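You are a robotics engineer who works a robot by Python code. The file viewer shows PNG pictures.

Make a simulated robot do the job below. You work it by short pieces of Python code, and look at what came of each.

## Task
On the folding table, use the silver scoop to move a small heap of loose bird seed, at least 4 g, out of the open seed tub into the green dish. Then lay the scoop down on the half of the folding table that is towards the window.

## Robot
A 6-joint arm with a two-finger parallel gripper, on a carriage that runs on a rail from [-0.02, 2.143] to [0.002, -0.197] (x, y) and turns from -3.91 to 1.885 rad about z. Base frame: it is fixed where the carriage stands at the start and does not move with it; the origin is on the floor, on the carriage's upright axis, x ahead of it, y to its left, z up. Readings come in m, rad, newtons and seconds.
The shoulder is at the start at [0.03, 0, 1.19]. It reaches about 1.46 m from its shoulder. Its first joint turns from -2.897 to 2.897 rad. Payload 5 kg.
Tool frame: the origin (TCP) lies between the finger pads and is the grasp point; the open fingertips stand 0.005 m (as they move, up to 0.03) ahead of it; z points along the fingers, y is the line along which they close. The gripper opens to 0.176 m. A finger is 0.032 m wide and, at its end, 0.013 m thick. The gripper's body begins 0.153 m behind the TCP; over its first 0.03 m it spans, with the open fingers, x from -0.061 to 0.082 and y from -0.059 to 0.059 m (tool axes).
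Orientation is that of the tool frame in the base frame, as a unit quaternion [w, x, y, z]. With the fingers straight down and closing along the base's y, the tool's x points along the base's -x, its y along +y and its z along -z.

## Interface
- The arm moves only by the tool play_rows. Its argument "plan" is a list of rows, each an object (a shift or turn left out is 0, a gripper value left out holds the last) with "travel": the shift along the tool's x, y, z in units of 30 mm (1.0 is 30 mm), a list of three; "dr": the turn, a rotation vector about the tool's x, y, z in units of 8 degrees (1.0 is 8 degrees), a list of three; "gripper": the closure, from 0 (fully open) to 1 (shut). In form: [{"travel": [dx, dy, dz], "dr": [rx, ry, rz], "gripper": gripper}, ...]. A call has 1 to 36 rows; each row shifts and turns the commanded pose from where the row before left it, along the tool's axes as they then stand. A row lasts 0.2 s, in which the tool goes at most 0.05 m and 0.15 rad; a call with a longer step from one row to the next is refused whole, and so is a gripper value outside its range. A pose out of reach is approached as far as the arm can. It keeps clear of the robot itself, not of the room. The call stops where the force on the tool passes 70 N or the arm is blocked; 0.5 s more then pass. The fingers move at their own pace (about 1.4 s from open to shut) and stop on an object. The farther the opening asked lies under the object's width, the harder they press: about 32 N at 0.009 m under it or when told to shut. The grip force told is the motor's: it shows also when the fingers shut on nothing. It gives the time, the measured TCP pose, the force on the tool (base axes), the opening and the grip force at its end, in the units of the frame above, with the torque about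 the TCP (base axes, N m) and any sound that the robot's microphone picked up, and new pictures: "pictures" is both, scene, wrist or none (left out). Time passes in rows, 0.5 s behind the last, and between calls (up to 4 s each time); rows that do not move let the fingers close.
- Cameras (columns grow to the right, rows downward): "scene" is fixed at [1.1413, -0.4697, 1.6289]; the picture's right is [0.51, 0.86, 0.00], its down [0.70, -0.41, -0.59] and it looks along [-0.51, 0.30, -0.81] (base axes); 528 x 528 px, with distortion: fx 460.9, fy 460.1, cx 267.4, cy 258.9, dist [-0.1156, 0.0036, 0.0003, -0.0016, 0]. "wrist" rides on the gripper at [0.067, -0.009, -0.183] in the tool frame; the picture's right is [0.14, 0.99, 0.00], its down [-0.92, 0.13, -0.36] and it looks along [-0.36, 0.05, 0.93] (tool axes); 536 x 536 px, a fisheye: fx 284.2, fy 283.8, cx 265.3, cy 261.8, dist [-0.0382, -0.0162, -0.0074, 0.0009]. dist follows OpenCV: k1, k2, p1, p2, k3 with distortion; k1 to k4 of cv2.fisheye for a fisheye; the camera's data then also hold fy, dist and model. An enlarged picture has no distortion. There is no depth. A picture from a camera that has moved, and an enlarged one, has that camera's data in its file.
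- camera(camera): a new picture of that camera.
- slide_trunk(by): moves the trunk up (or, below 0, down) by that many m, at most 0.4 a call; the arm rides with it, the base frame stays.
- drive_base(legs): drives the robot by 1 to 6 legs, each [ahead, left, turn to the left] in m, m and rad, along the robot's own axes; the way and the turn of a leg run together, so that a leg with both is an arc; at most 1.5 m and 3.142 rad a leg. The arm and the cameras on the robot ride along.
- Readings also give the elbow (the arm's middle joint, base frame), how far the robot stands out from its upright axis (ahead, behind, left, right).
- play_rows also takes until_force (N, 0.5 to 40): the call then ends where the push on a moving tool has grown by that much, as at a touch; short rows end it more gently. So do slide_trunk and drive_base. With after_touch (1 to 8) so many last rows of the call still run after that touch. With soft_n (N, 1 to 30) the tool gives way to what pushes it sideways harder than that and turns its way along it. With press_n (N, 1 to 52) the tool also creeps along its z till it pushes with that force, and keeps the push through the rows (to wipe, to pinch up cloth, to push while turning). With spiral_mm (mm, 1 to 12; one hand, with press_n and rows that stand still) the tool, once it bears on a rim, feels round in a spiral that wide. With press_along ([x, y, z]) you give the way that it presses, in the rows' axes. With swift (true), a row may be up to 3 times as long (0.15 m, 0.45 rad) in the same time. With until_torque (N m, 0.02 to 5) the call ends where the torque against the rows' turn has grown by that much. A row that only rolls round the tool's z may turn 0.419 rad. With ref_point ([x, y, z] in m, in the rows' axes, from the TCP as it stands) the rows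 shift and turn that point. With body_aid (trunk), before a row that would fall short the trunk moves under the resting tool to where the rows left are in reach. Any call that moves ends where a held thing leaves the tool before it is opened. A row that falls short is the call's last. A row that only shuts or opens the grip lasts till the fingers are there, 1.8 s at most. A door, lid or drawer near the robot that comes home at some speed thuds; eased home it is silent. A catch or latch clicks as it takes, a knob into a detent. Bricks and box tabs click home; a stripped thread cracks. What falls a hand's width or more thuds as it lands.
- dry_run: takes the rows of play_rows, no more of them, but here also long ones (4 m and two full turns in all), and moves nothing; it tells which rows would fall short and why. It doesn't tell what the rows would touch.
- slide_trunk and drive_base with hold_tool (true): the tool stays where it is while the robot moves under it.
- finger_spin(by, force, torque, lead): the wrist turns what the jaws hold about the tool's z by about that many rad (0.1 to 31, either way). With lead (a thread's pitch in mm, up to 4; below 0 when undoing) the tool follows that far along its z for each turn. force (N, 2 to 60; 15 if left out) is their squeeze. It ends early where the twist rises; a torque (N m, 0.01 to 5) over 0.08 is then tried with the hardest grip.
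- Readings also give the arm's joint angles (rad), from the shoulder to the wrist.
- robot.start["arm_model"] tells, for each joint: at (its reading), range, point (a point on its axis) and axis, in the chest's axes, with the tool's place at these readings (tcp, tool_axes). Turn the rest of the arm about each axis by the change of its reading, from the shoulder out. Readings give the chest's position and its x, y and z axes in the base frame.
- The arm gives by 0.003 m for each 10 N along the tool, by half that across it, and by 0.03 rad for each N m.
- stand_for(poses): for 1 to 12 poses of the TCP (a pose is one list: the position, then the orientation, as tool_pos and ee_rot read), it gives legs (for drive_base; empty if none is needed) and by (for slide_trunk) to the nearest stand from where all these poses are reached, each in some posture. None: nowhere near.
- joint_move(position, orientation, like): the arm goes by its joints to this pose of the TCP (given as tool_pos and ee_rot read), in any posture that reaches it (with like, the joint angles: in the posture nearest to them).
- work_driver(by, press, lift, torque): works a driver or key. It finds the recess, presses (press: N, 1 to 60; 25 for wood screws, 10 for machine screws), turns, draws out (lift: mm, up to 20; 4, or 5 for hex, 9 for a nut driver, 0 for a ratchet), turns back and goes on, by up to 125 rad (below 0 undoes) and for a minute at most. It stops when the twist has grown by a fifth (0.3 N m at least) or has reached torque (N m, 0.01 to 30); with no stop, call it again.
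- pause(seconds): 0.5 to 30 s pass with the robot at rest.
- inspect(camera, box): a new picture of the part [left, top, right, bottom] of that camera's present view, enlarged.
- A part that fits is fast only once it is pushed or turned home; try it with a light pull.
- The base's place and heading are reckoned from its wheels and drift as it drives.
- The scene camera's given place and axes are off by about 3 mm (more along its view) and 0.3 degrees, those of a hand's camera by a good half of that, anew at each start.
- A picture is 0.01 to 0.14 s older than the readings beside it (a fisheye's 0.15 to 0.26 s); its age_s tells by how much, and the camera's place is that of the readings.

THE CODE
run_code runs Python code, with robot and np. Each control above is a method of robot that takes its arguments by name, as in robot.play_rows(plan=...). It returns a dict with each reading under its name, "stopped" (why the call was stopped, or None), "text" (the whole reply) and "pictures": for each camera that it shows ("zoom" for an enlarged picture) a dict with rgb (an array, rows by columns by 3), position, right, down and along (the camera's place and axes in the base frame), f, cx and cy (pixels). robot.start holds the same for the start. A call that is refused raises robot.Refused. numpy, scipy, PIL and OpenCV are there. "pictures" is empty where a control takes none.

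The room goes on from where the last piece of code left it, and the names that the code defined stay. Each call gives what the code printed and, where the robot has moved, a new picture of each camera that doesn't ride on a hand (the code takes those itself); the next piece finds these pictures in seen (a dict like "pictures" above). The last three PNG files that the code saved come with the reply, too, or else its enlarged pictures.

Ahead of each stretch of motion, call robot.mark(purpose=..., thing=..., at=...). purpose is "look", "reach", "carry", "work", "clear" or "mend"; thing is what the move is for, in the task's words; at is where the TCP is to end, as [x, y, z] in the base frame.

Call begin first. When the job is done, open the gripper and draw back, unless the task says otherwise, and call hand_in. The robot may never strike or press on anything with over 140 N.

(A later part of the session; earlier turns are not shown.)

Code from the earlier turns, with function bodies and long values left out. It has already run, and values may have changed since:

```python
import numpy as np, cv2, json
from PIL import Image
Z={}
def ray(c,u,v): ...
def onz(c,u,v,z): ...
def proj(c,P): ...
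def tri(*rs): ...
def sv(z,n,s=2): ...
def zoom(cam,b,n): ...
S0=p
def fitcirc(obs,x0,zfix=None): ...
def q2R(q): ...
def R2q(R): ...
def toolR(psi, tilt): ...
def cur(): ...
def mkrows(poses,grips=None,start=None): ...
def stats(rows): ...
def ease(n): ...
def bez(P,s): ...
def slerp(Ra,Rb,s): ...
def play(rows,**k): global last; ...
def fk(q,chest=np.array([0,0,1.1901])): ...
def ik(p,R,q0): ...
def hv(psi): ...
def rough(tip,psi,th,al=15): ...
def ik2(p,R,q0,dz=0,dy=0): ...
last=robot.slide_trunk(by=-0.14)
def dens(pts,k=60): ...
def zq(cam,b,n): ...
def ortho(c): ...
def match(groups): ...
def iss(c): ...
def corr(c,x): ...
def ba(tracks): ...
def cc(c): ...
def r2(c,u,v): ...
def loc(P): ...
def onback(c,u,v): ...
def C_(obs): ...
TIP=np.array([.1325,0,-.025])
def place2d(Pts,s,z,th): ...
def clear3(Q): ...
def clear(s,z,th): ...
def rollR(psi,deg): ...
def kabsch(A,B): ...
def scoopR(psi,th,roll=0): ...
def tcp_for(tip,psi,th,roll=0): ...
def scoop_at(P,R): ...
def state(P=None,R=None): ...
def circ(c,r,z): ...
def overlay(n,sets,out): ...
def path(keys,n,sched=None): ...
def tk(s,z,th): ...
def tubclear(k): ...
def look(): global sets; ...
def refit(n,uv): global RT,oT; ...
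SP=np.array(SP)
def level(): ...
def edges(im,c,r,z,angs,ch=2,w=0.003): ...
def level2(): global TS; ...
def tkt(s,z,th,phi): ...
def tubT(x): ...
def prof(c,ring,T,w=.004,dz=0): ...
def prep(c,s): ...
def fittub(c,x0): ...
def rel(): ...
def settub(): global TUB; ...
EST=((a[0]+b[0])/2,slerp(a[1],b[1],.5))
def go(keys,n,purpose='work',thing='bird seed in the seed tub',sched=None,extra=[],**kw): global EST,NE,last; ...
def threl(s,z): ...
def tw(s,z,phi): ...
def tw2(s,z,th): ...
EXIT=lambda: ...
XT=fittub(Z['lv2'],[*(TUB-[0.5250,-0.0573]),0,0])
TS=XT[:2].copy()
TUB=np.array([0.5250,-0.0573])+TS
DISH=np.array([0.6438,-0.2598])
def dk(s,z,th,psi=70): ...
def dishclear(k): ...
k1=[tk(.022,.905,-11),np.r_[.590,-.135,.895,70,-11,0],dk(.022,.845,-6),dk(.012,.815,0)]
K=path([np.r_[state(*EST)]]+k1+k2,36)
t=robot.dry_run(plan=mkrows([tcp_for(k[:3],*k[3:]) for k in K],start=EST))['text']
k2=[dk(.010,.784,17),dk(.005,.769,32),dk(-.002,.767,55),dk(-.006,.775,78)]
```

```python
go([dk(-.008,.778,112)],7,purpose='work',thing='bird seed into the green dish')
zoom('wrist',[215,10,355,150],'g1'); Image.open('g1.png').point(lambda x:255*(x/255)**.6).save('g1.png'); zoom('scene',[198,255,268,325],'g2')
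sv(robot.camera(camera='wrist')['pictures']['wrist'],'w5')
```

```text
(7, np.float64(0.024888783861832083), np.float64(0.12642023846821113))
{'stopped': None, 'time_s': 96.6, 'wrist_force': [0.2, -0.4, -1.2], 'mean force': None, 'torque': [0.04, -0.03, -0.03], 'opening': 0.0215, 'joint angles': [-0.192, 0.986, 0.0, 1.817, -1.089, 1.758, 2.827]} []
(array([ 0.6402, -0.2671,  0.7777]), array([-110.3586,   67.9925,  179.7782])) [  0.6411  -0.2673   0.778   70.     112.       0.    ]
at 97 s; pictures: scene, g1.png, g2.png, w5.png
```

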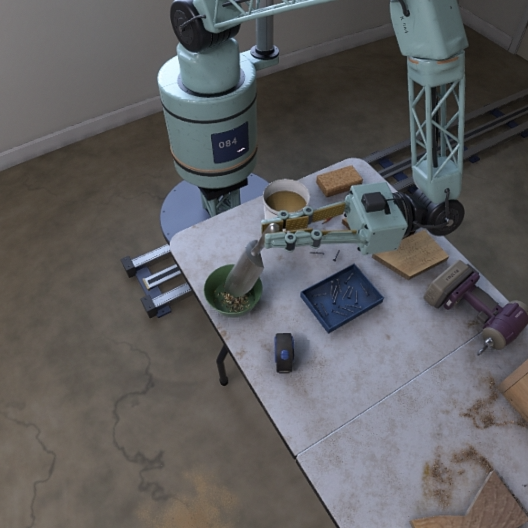

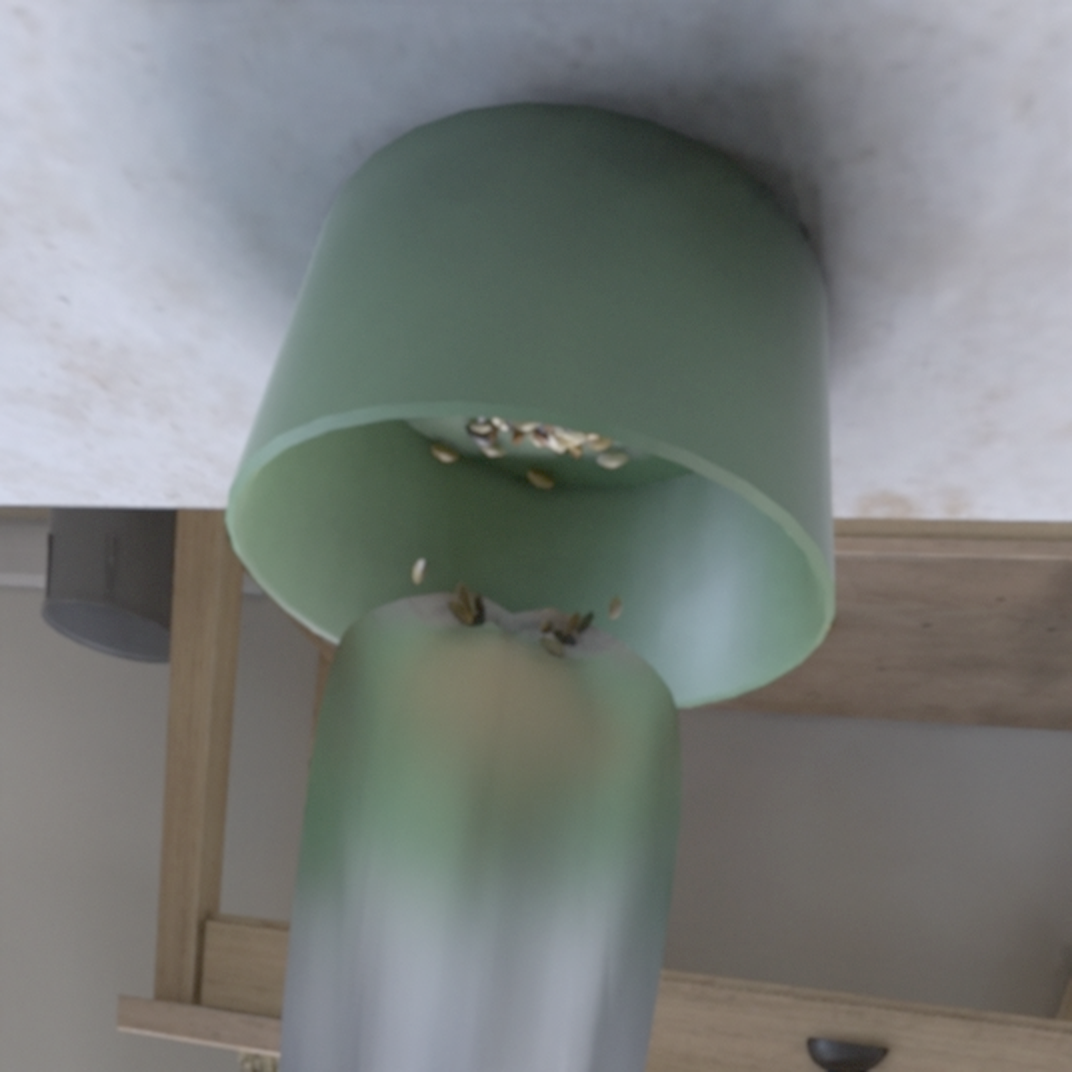

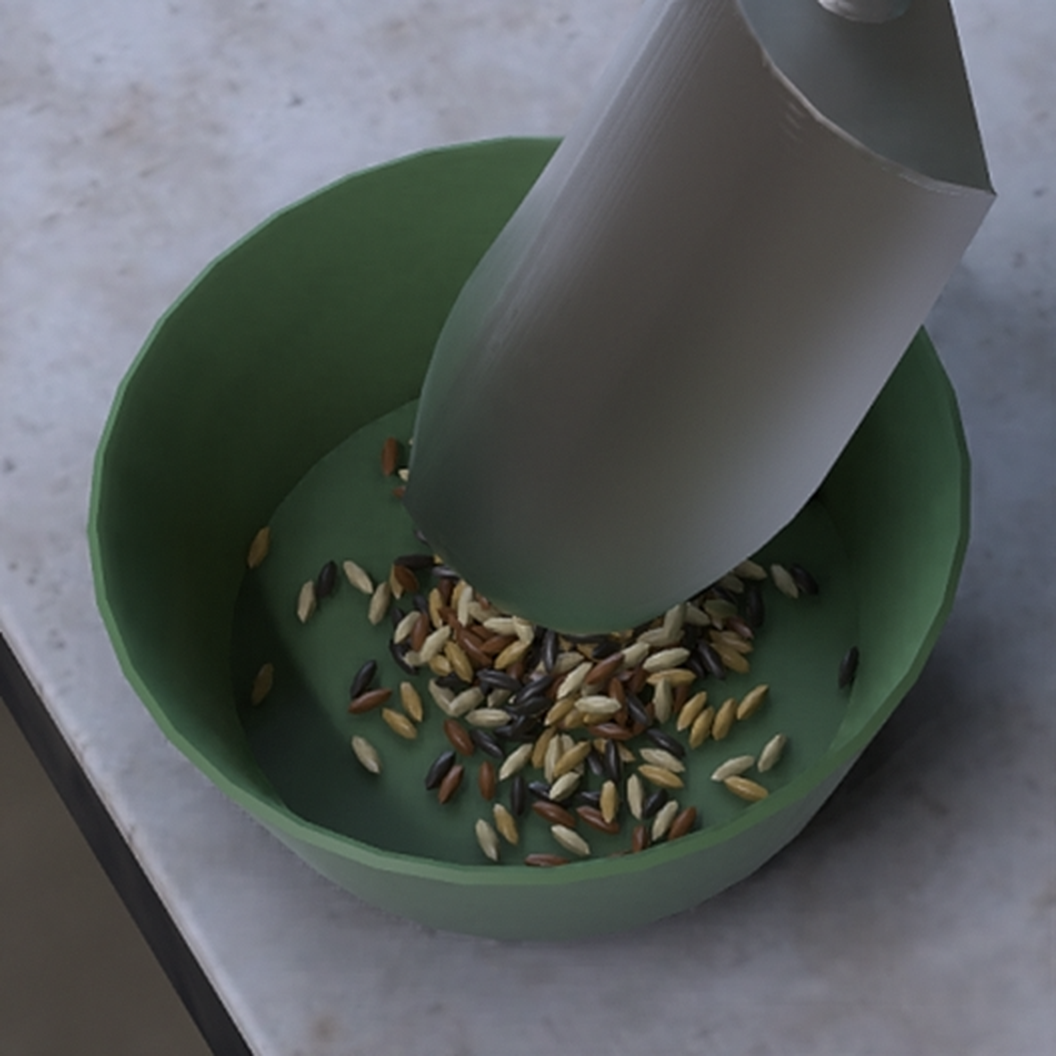

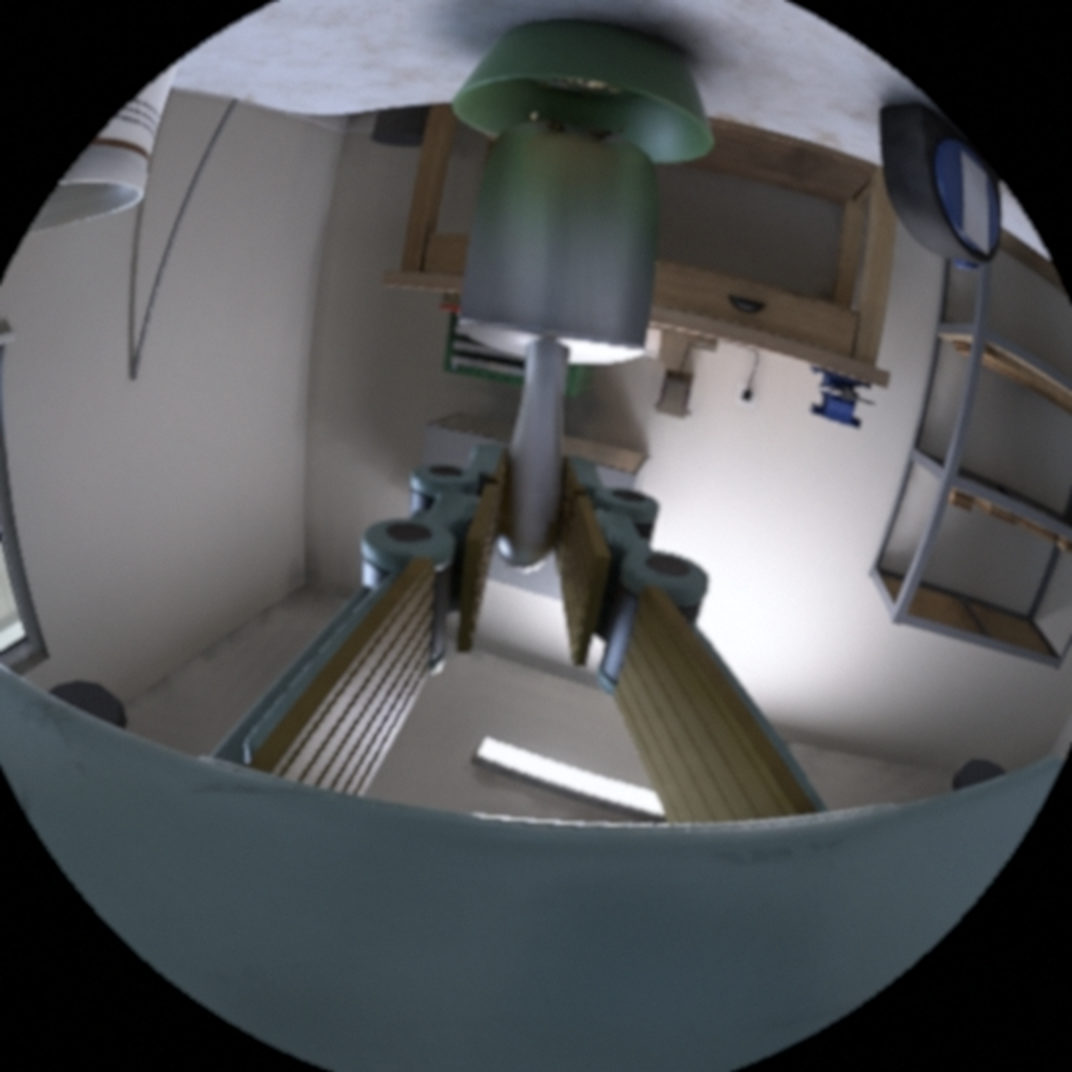

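```python
def state(P=None,R=None):
    if P is None: P,R=cur()
    o,S=scoop_at(P,R); y=S[:,1]; psi=np.degrees(np.arctan2(-y[0],y[1])); th=np.degrees(np.arctan2(-S[2,0],S[:,0]@hv(psi)))
    return o+S@TIP,np.array([psi,th,0. if th>60 else np.degrees(np.arcsin(y[2]))])
print(state(*EST))
go([dk(-.004,.812,98),np.r_[.612,-.212,.862,70,80,0],np.r_[.575,-.158,.878,70,70,0]],12,purpose='carry',thing='silver scoop')
Wn=robot.camera(camera='wrist')['pictures']['wrist']; u,v=proj(Wn,np.r_[DISH,.752])[0]; print(u,v)
zoom('wrist',[int(u-33),int(v-33),int(u+33),int(v+33)],'g1'); zoom('scene',[211,274,257,320],'g2')
for n in('g1','g2'): Image.open(n+'.png').point(lambda x:255*(x/255)**.65).save(n+'.png')
```

```text
(array([ 0.6408, -0.2673,  0.7779]), array([ 69.9618, 112.0018,   0.    ]))
(12, np.float64(0.025469115957376314), np.float64(0.09593809238512298))
{'stopped': None, 'time_s': 99.7, 'wrist_force': [-0.2, -0.6, -0.1], 'mean force': None, 'torque': [-0.01, 0.0, -0.02], 'opening': 0.0215, 'joint angles': [-0.075, 0.382, 0.0, 2.096, -0.845, 1.223, 2.498]} []
(array([ 0.5745, -0.1577,  0.8804]), array([70.185 , 69.7633,  0.    ])) [ 0.575 -0.158  0.878 70.    70.     0.   ]
348.2316588181542 76.86101474024542
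at 100 s; pictures: scene, g1.png, g2.png
```

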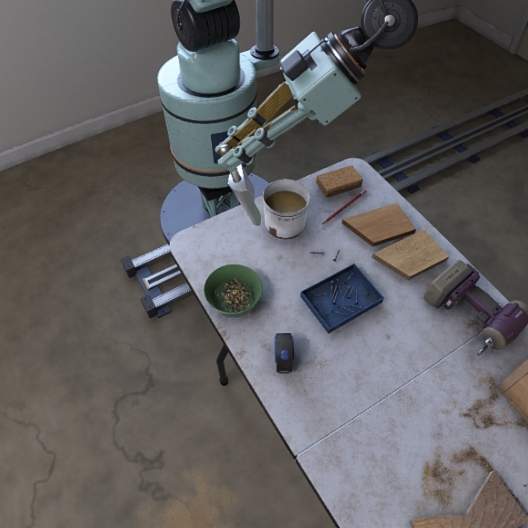

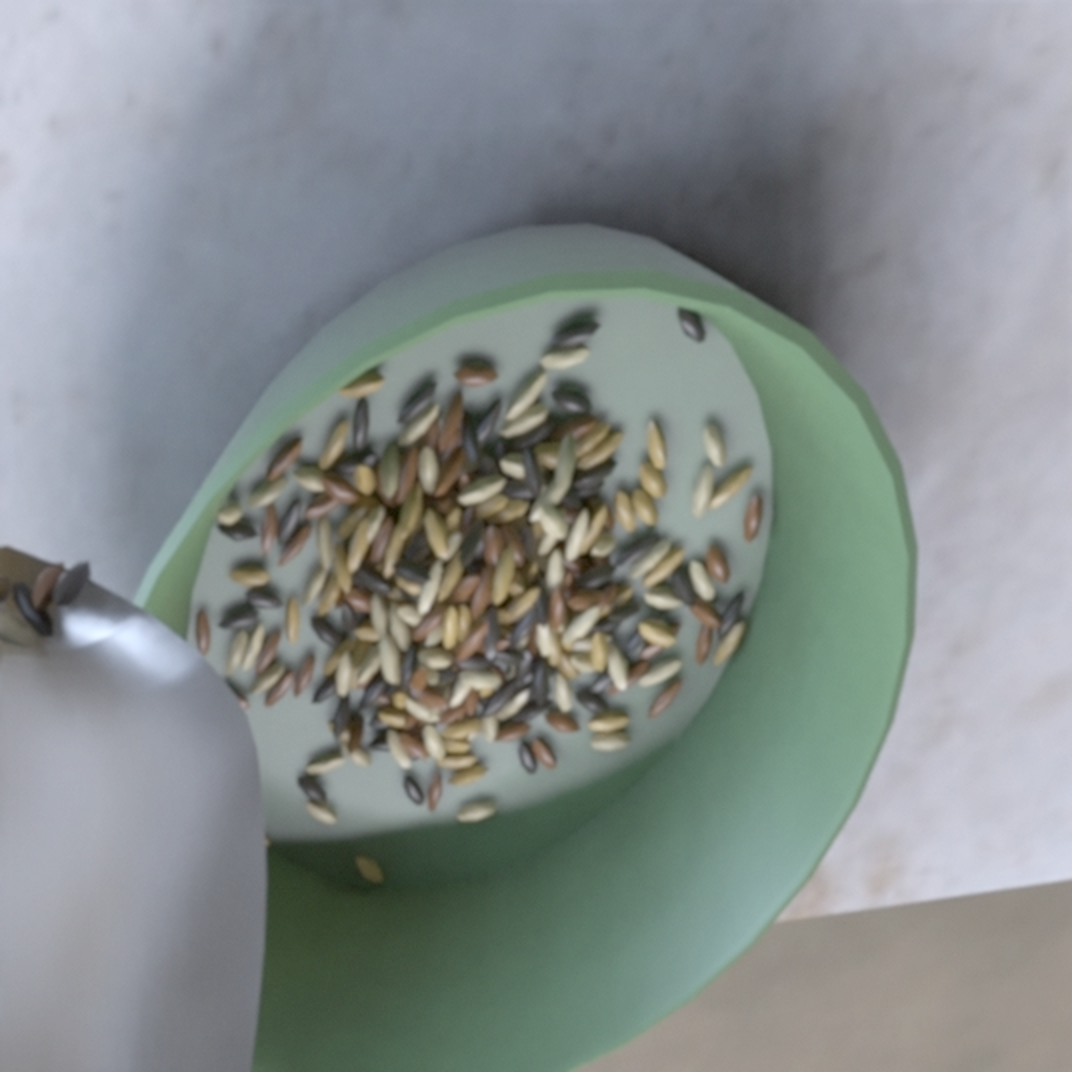

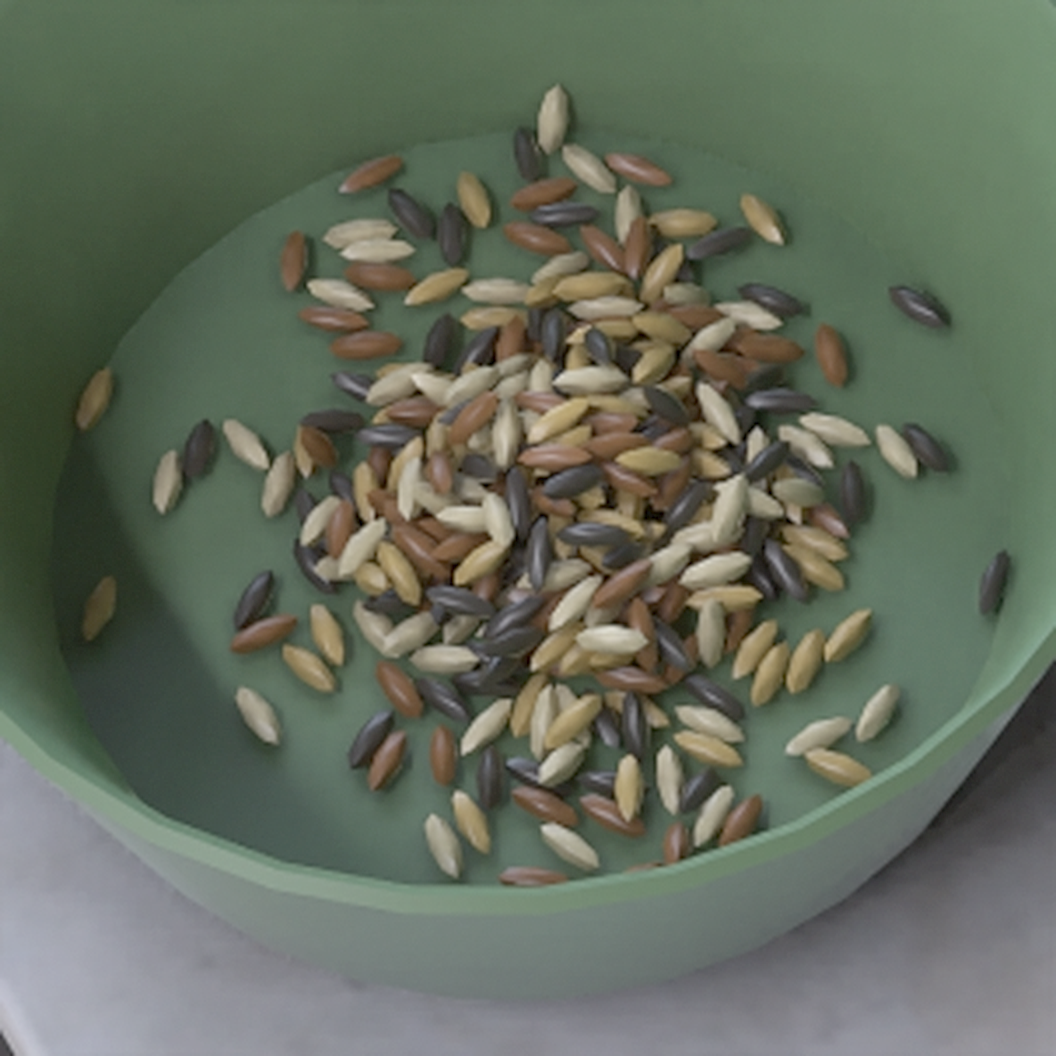

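```python
FLo=[((692,323),(994,582)),((476,375),(831,354)),((566,357),(897,450)),((713,443),(878,712)),((476,812),(258,715)),((321,812),(168,482)),((202,630),(372,174)),((610,741),(308,668)),((664,698),(387,760)),((655,443),(848,636)),((362,385),(763,219)),((249,577),(474,200))]
TOP=[((563,468),(729,510)),((482,490),(718,413)),((436,533),(592,380)),((430,587),(505,433)),((503,575),(650,460)),((556,570),(575,603)),((582,624),(611,639)),((470,641),(413,548)),((389,660),(408,487)),((578,535),(716,571)),((481,590),(555,458)),((449,580),(559,421)),((615,668),(486,726))]
out=[]
for L in (FLo,TOP):
    T=[tri(r2(Z['g1'],*a),r2(Z['g2'],*b)) for a,b in L]; out.append(np.array([t[0] for t in T]))
    for t in T: print(t[0],round(t[1][0]*1e3,2))
    print()
zf=out[0][:,2].mean(); c=cc(Z['g2'])
d=lambda a,b:np.linalg.norm(onz(c,a[0]/2,a[1]/2,zf)-onz(c,b[0]/2,b[1]/2,zf))*1e3
print('grain length',d((808,757),(870,777)),d((330,348),(402,341)),'width',d((280,262),(308,262)),'core',d((310,530),(830,530)),d((570,280),(570,720)))
```

```text
[ 0.6727 -0.2235  0.7452] 0.64
[ 0.6418 -0.2245  0.7451] 0.62
[ 0.6549 -0.2244  0.7454] 0.61
[ 0.6793 -0.2403  0.7445] 0.54
[ 0.6495 -0.2923  0.745 ] 0.46
[ 0.6215 -0.2878  0.7448] 0.42
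[ 0.5998 -0.2537  0.7445] 0.64
[ 0.6626 -0.2829  0.7571] 10.05
[ 0.6717 -0.2802  0.7517] 9.39
[ 0.6704 -0.2387  0.7445] 0.53
[ 0.6246 -0.2227  0.7452] 0.63
[ 0.6078 -0.2465  0.745 ] 0.48

[ 0.6549 -0.2408  0.7459] 2.96
[ 0.6441 -0.2384  0.7486] 0.63
[ 0.636  -0.2457  0.7474] 2.93
[ 0.6358 -0.2552  0.7448] 3.15
[ 0.6484 -0.2481  0.754 ] 0.55
[ 0.6558 -0.2577  0.7431] 3.74
[ 0.6624 -0.26    0.7504] 0.72
[ 0.6425 -0.2677  0.7419] 4.59
[ 0.6318 -0.2666  0.7404] 0.86
[ 0.66   -0.2473  0.7489] 0.64
[ 0.6438 -0.2538  0.7504] 3.01
[ 0.639  -0.2515  0.7492] 2.35
[ 0.6668 -0.2723  0.7479] 4.39

grain length 6.3985134221102475 7.113275537326269 width 2.7783611182061745 core 50.71843412725323 50.1686181756344
at 100 s; pictures: none, as the robot has not moved
```

```python
LP=40; LT=np.array([0.626,-0.110])
def lk(z,th,roll): return np.r_[LT,z,LP,th,roll]
keys=[np.r_[.603,-.131,.838,52,38,4],lk(.785,8,9.5),lk(.757,-.3,10.5)]
K=path([np.r_[state(*EST)]]+keys,17)
def outclear(k,c,r,zt):
    Q=(SP-TIP)@scoopR(*k[3:]).T+k[:3]; return np.hypot(np.clip(np.hypot(*(Q[:,:2]-c).T)-r,0,9),np.clip(Q[:,2]-zt,0,9)).min()
print([(round(float(outclear(k,TUB,.055,.85))*1e3),round(float(outclear(k,DISH,.064,.786))*1e3)) for k in K])
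ps=[tcp_for(k[:3],*k[3:]) for k in K]; rows=mkrows(ps,start=EST); print(stats(rows),ps[-1][0]); t=robot.dry_run(plan=rows)['text']; print(t)
qq=np.array(last['joint angles'])
for P,R in ps[::2]: qq,e=ik2(P,R,qq,-.14); print(qq)
```

```text
[(61, 106), (59, 104), (55, 101), (51, 97), (46, 92), (40, 86), (35, 79), (30, 71), (28, 64), (27, 56), (26, 49), (26, 40), (26, 31), (26, 24), (26, 21), (26, 21), (26, 21)]
(17, np.float64(0.030363262562604517), np.float64(0.13330542021938924)) [ 0.4769 -0.2423  0.7866]
every row is in reach
[-0.0669  0.3812 -0.      2.0907 -0.8316  1.2202  2.4931]
[-0.0074  0.3701 -0.      2.0761 -0.7578  1.1704  2.4533]
[ 0.0975  0.3544 -0.      2.0737 -0.6269  1.0712  2.3863]
[ 0.2328  0.3434  0.      2.1092 -0.4508  0.9193  2.2846]
[ 0.3825  0.3537  0.      2.1841 -0.2119  0.7285  2.1076]
[0.5258 0.403  0.     2.2811 0.1499 0.5415 1.778 ]
[0.6448 0.4921 0.     2.351  0.6034 0.4447 1.2631]
[0.7191 0.5813 0.     2.3755 0.9218 0.4415 0.8613]
[ 0.7438  0.6186 -0.      2.381   1.0286  0.451   0.7228]
at 100 s; pictures: scene
```

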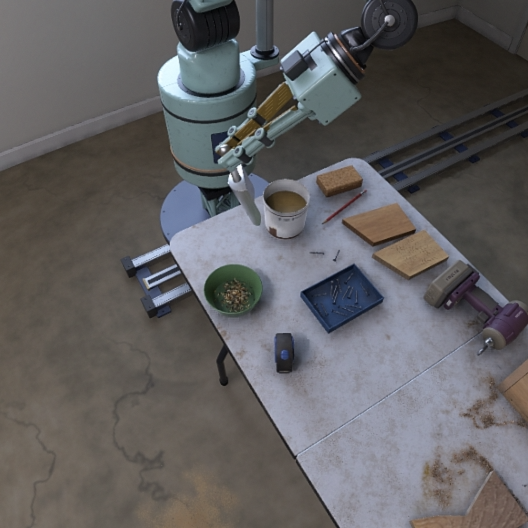

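```python
LT=np.array([0.6245,-0.108])
keys=[np.r_[.602,-.130,.838,52,38,4],lk(.785,8,9.5),lk(.7515,-.3,10.5)]
go(keys,19,purpose='carry',thing='silver scoop',extra=[{},{}])
print(last['text'])
zoom('wrist',[150,30,410,290],'wsc'); zoom('scene',[165,185,335,335],'g3')
```

```text
(21, np.float64(0.028129695903962013), np.float64(0.1233628542320041))
{'stopped': None, 'time_s': 104.7, 'wrist_force': [0.3, 0.7, -0.2], 'mean force': [-0.02, -0.31, -0.05], 'torque': [0.02, -0.05, -0.04], 'opening': 0.0215, 'joint angles': [0.744, 0.627, 0.0, 2.389, 1.054, 0.442, 0.695]} []
(array([ 0.6239, -0.108 ,  0.7523]), array([40.1494, -0.2115, 10.5914])) [ 0.6245 -0.108   0.7515 40.     -0.3    10.5   ]
time_s: 104.7
tool_pos: [0.4751, -0.2406, 0.7822]
ee_rot: [-0.133, 0.925, 0.325, 0.144]
wrist_force: [0.3, 0.7, -0.2]
mean force: [-0.02, -0.31, -0.05]
torque: [0.02, -0.05, -0.04]
opening: 0.0215
finger_force: 31.8
joint angles: [0.744, 0.627, 0.0, 2.389, 1.054, 0.442, 0.695]
elbow: [0.3376, -0.2822, 1.5515]
joints allow a turn about the tool's z of: [2.269, -3.665]
trunk travel left (down, up): [-0.017, 0.333]
robot x, y, heading: [-0.0025, 0.003, 0.005]
stands out: [0.513, 0.247, 2.374, 0.428]
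chest position: [-0.0002, -0.0004, 1.0503]
chest axes: [[1.0, 0.0, 0.0001], [0.0, 1.0, 0.0], [-0.0001, 0.0, 1.0]]
at 105 s; pictures: scene, wsc.png, g3.png
```

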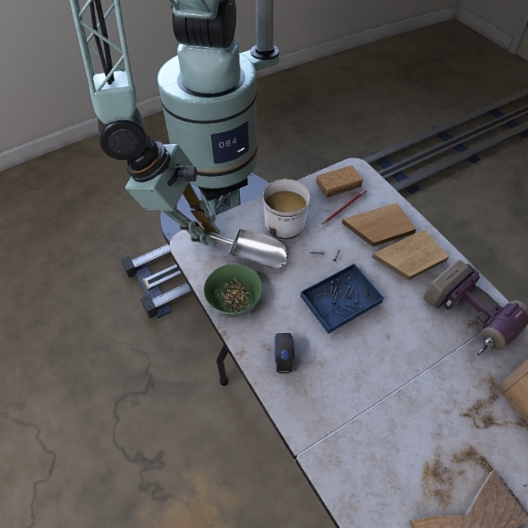

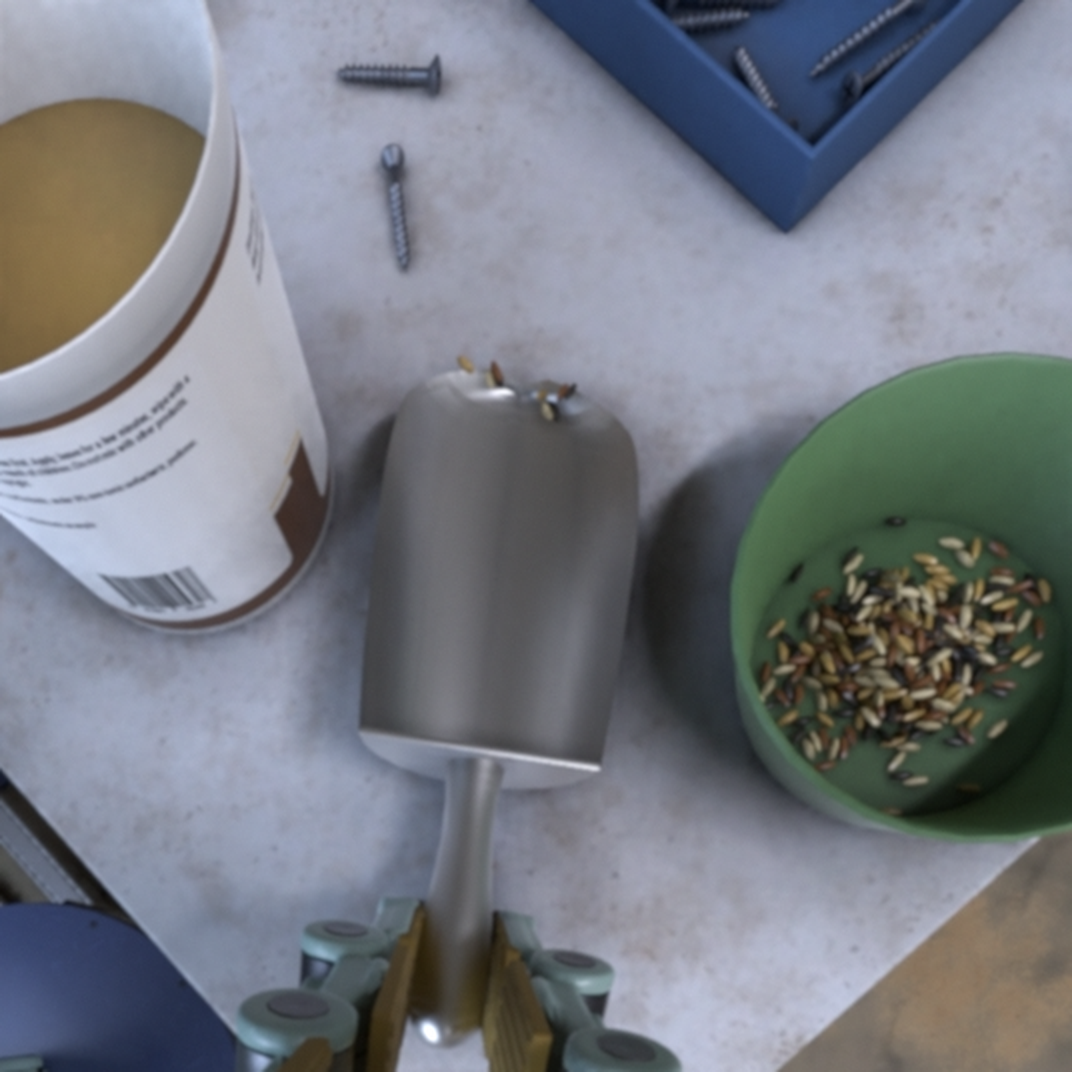

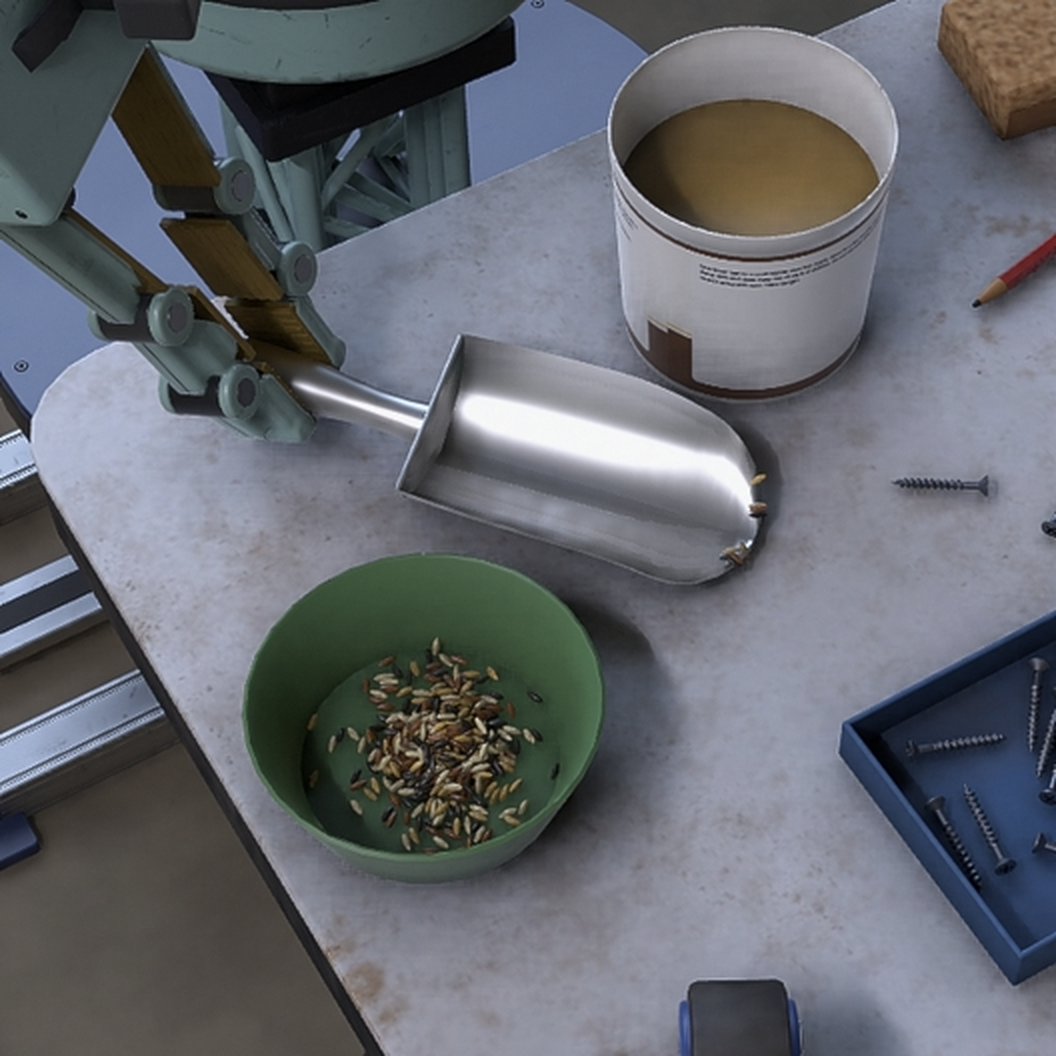

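```python
P,R=EST; end=P-R[:,2]*0.13+[0,0,0.06]; n=9
poses=[(bez([P,P-R[:,2]*0.08,end],s),R) for s in ease(n)]
rows=[dict(gripper=0.73)]+mkrows(poses,[.73,.73,.65,.5,.35,.2,.1,0,0],start=EST)
robot.mark(purpose='clear',thing='silver scoop',at=[float(v) for v in end])
play(rows,pictures='wrist'); sv(robot.camera(camera='wrist')['pictures']['wrist'],'w5')
zoom('scene',[160,170,350,350],'g3'); zq('scene',[235,160,335,260],'lv2'); fittub(Z['lv2'],[*TS,0,0])
a=robot.camera(camera='scene')['pictures']['scene']['rgb']
Image.fromarray(np.hstack([S0['rgb'],a])).resize((1584,792),Image.LANCZOS).save('cmp.png')
```

```text
time_s: 108.2
tool_pos: [0.4508, -0.2858, 0.9614]
ee_rot: [-0.13, 0.926, 0.324, 0.143]
wrist_force: [-0.4, 0.4, 1.1]
torque: [-0.05, 0.02, -0.02]
opening: 0.1755
finger_force: 0.1
joint angles: [0.833, 0.333, 0.0, 2.269, 0.552, 0.752, 1.187]
elbow: [0.2009, -0.1876, 1.6502]
joints allow a turn about the tool's z of: [1.745, -4.189]
trunk travel left (down, up): [-0.017, 0.333]
robot x, y, heading: [-0.0025, 0.003, 0.005]
stands out: [0.527, 0.247, 2.374, 0.46]
chest position: [-0.0002, -0.0003, 1.0503]
chest axes: [[1.0, 0.0, 0.0002], [0.0, 1.0, -0.0001], [-0.0002, 0.0001, 1.0]]
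tub shift mm [-4.4734  7.4349] lean deg [-0.091  -0.0602] res 0.12 level change mm 0.1 0.03
at 110 s; pictures: scene, w5.png, g3.png, cmp.png
```

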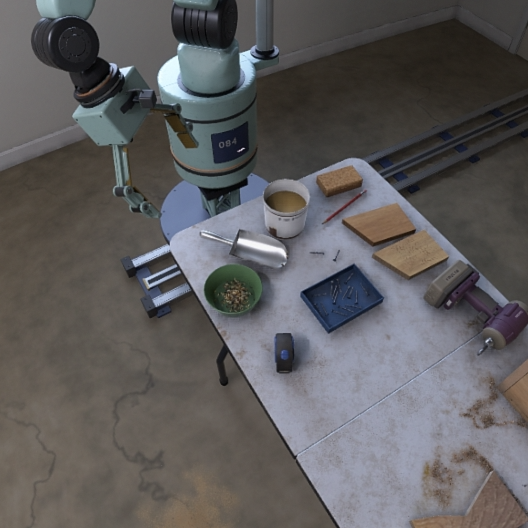

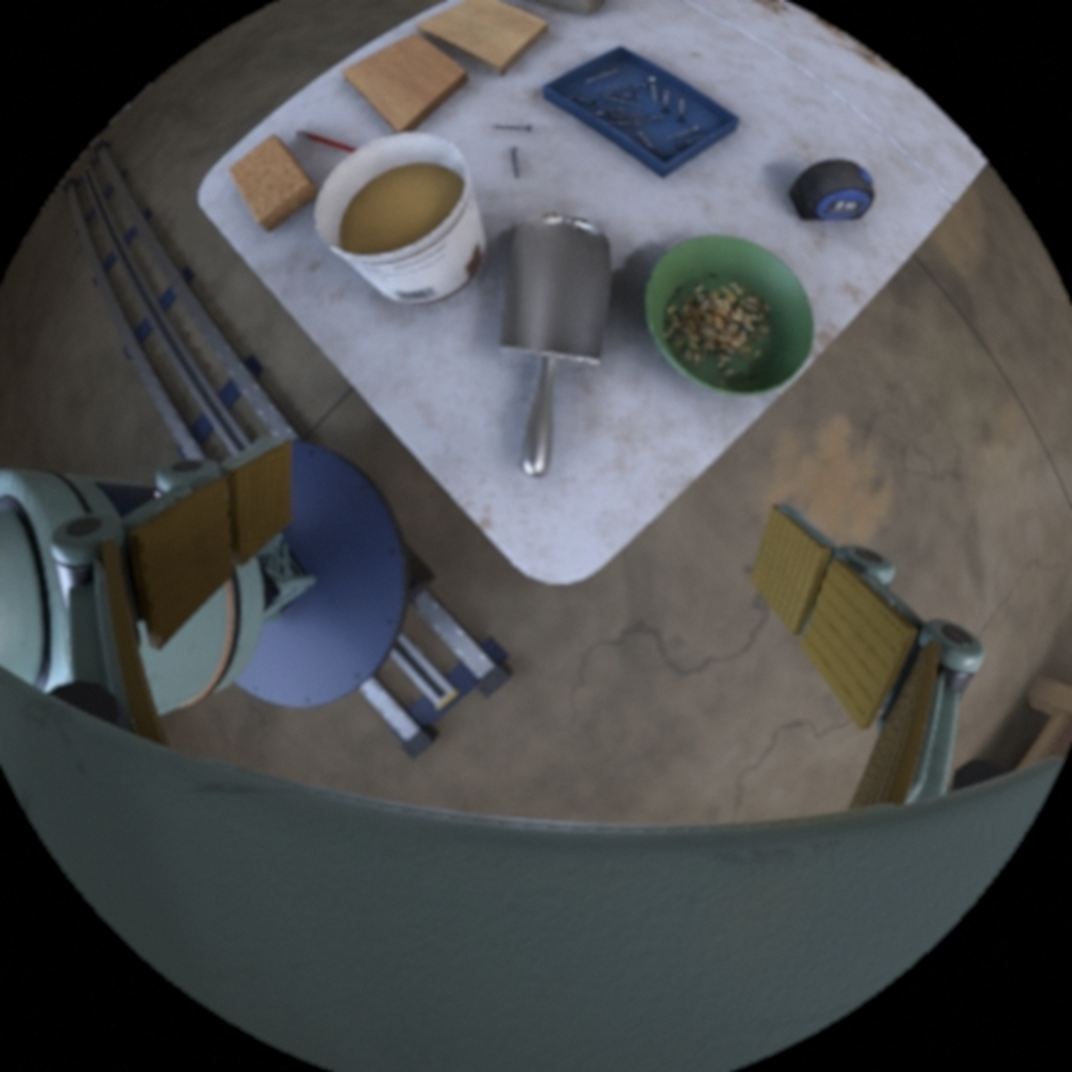

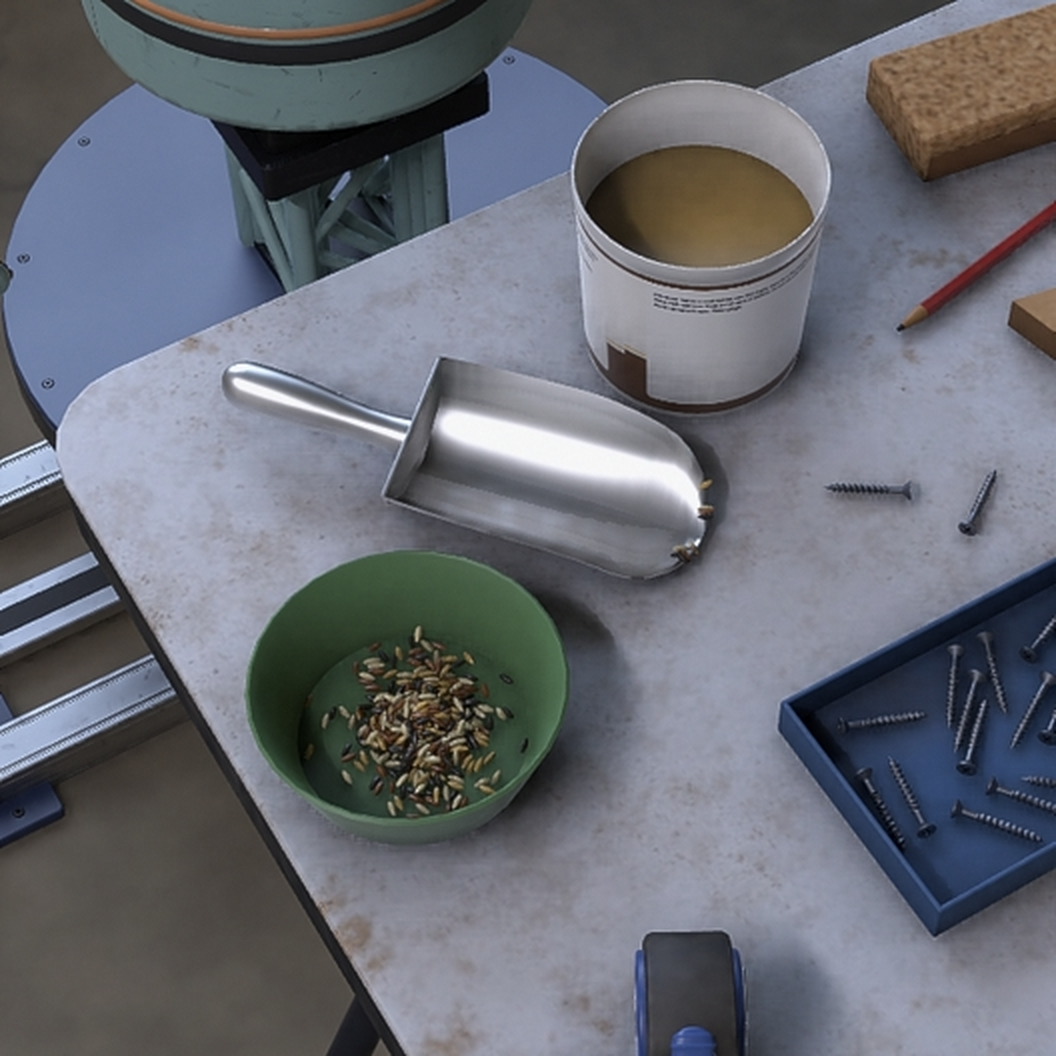

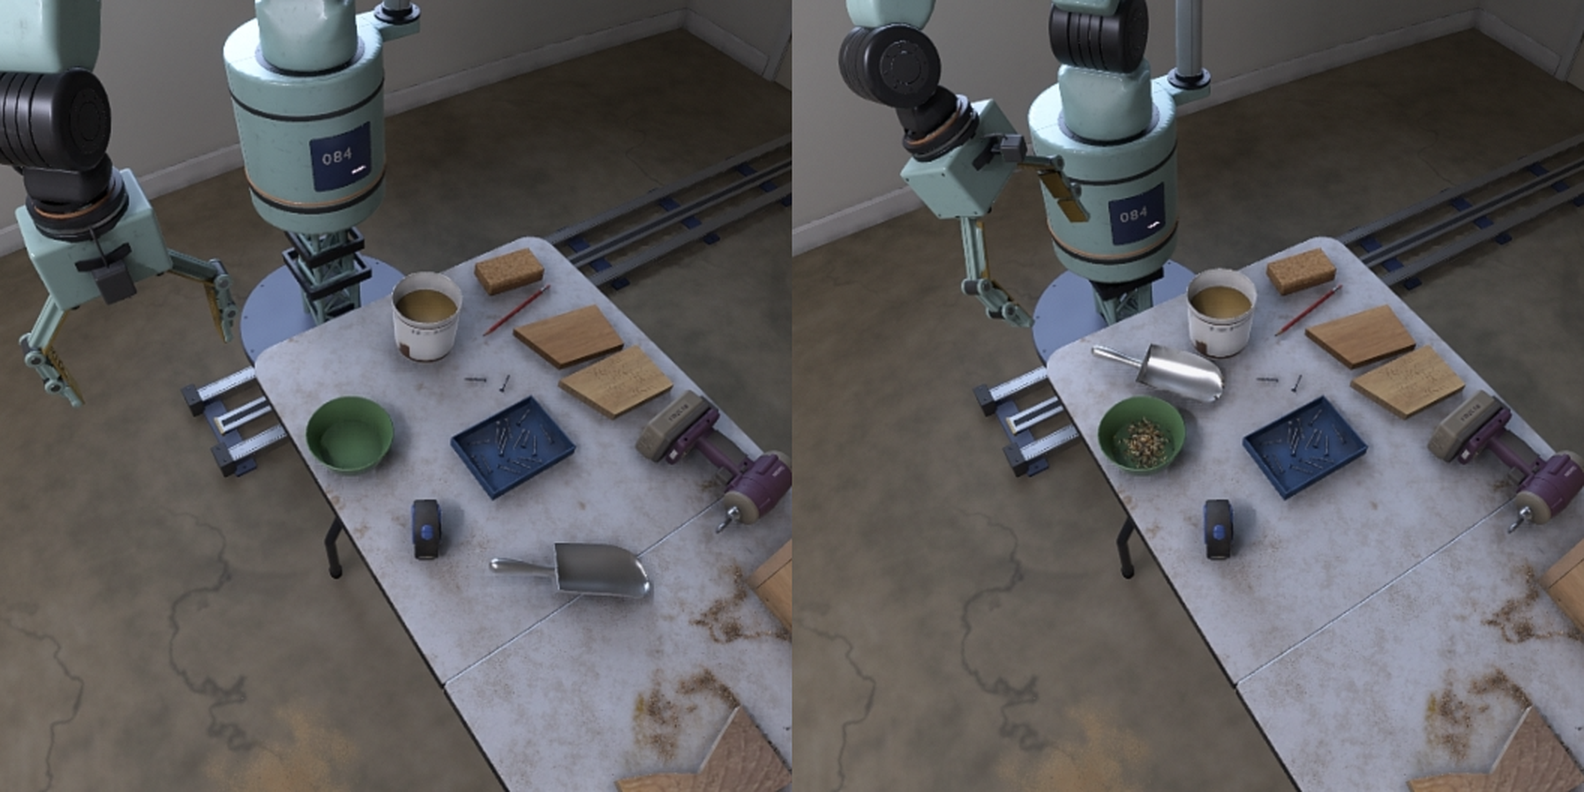

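Request:
hand_in()

```text
Handed in.
```

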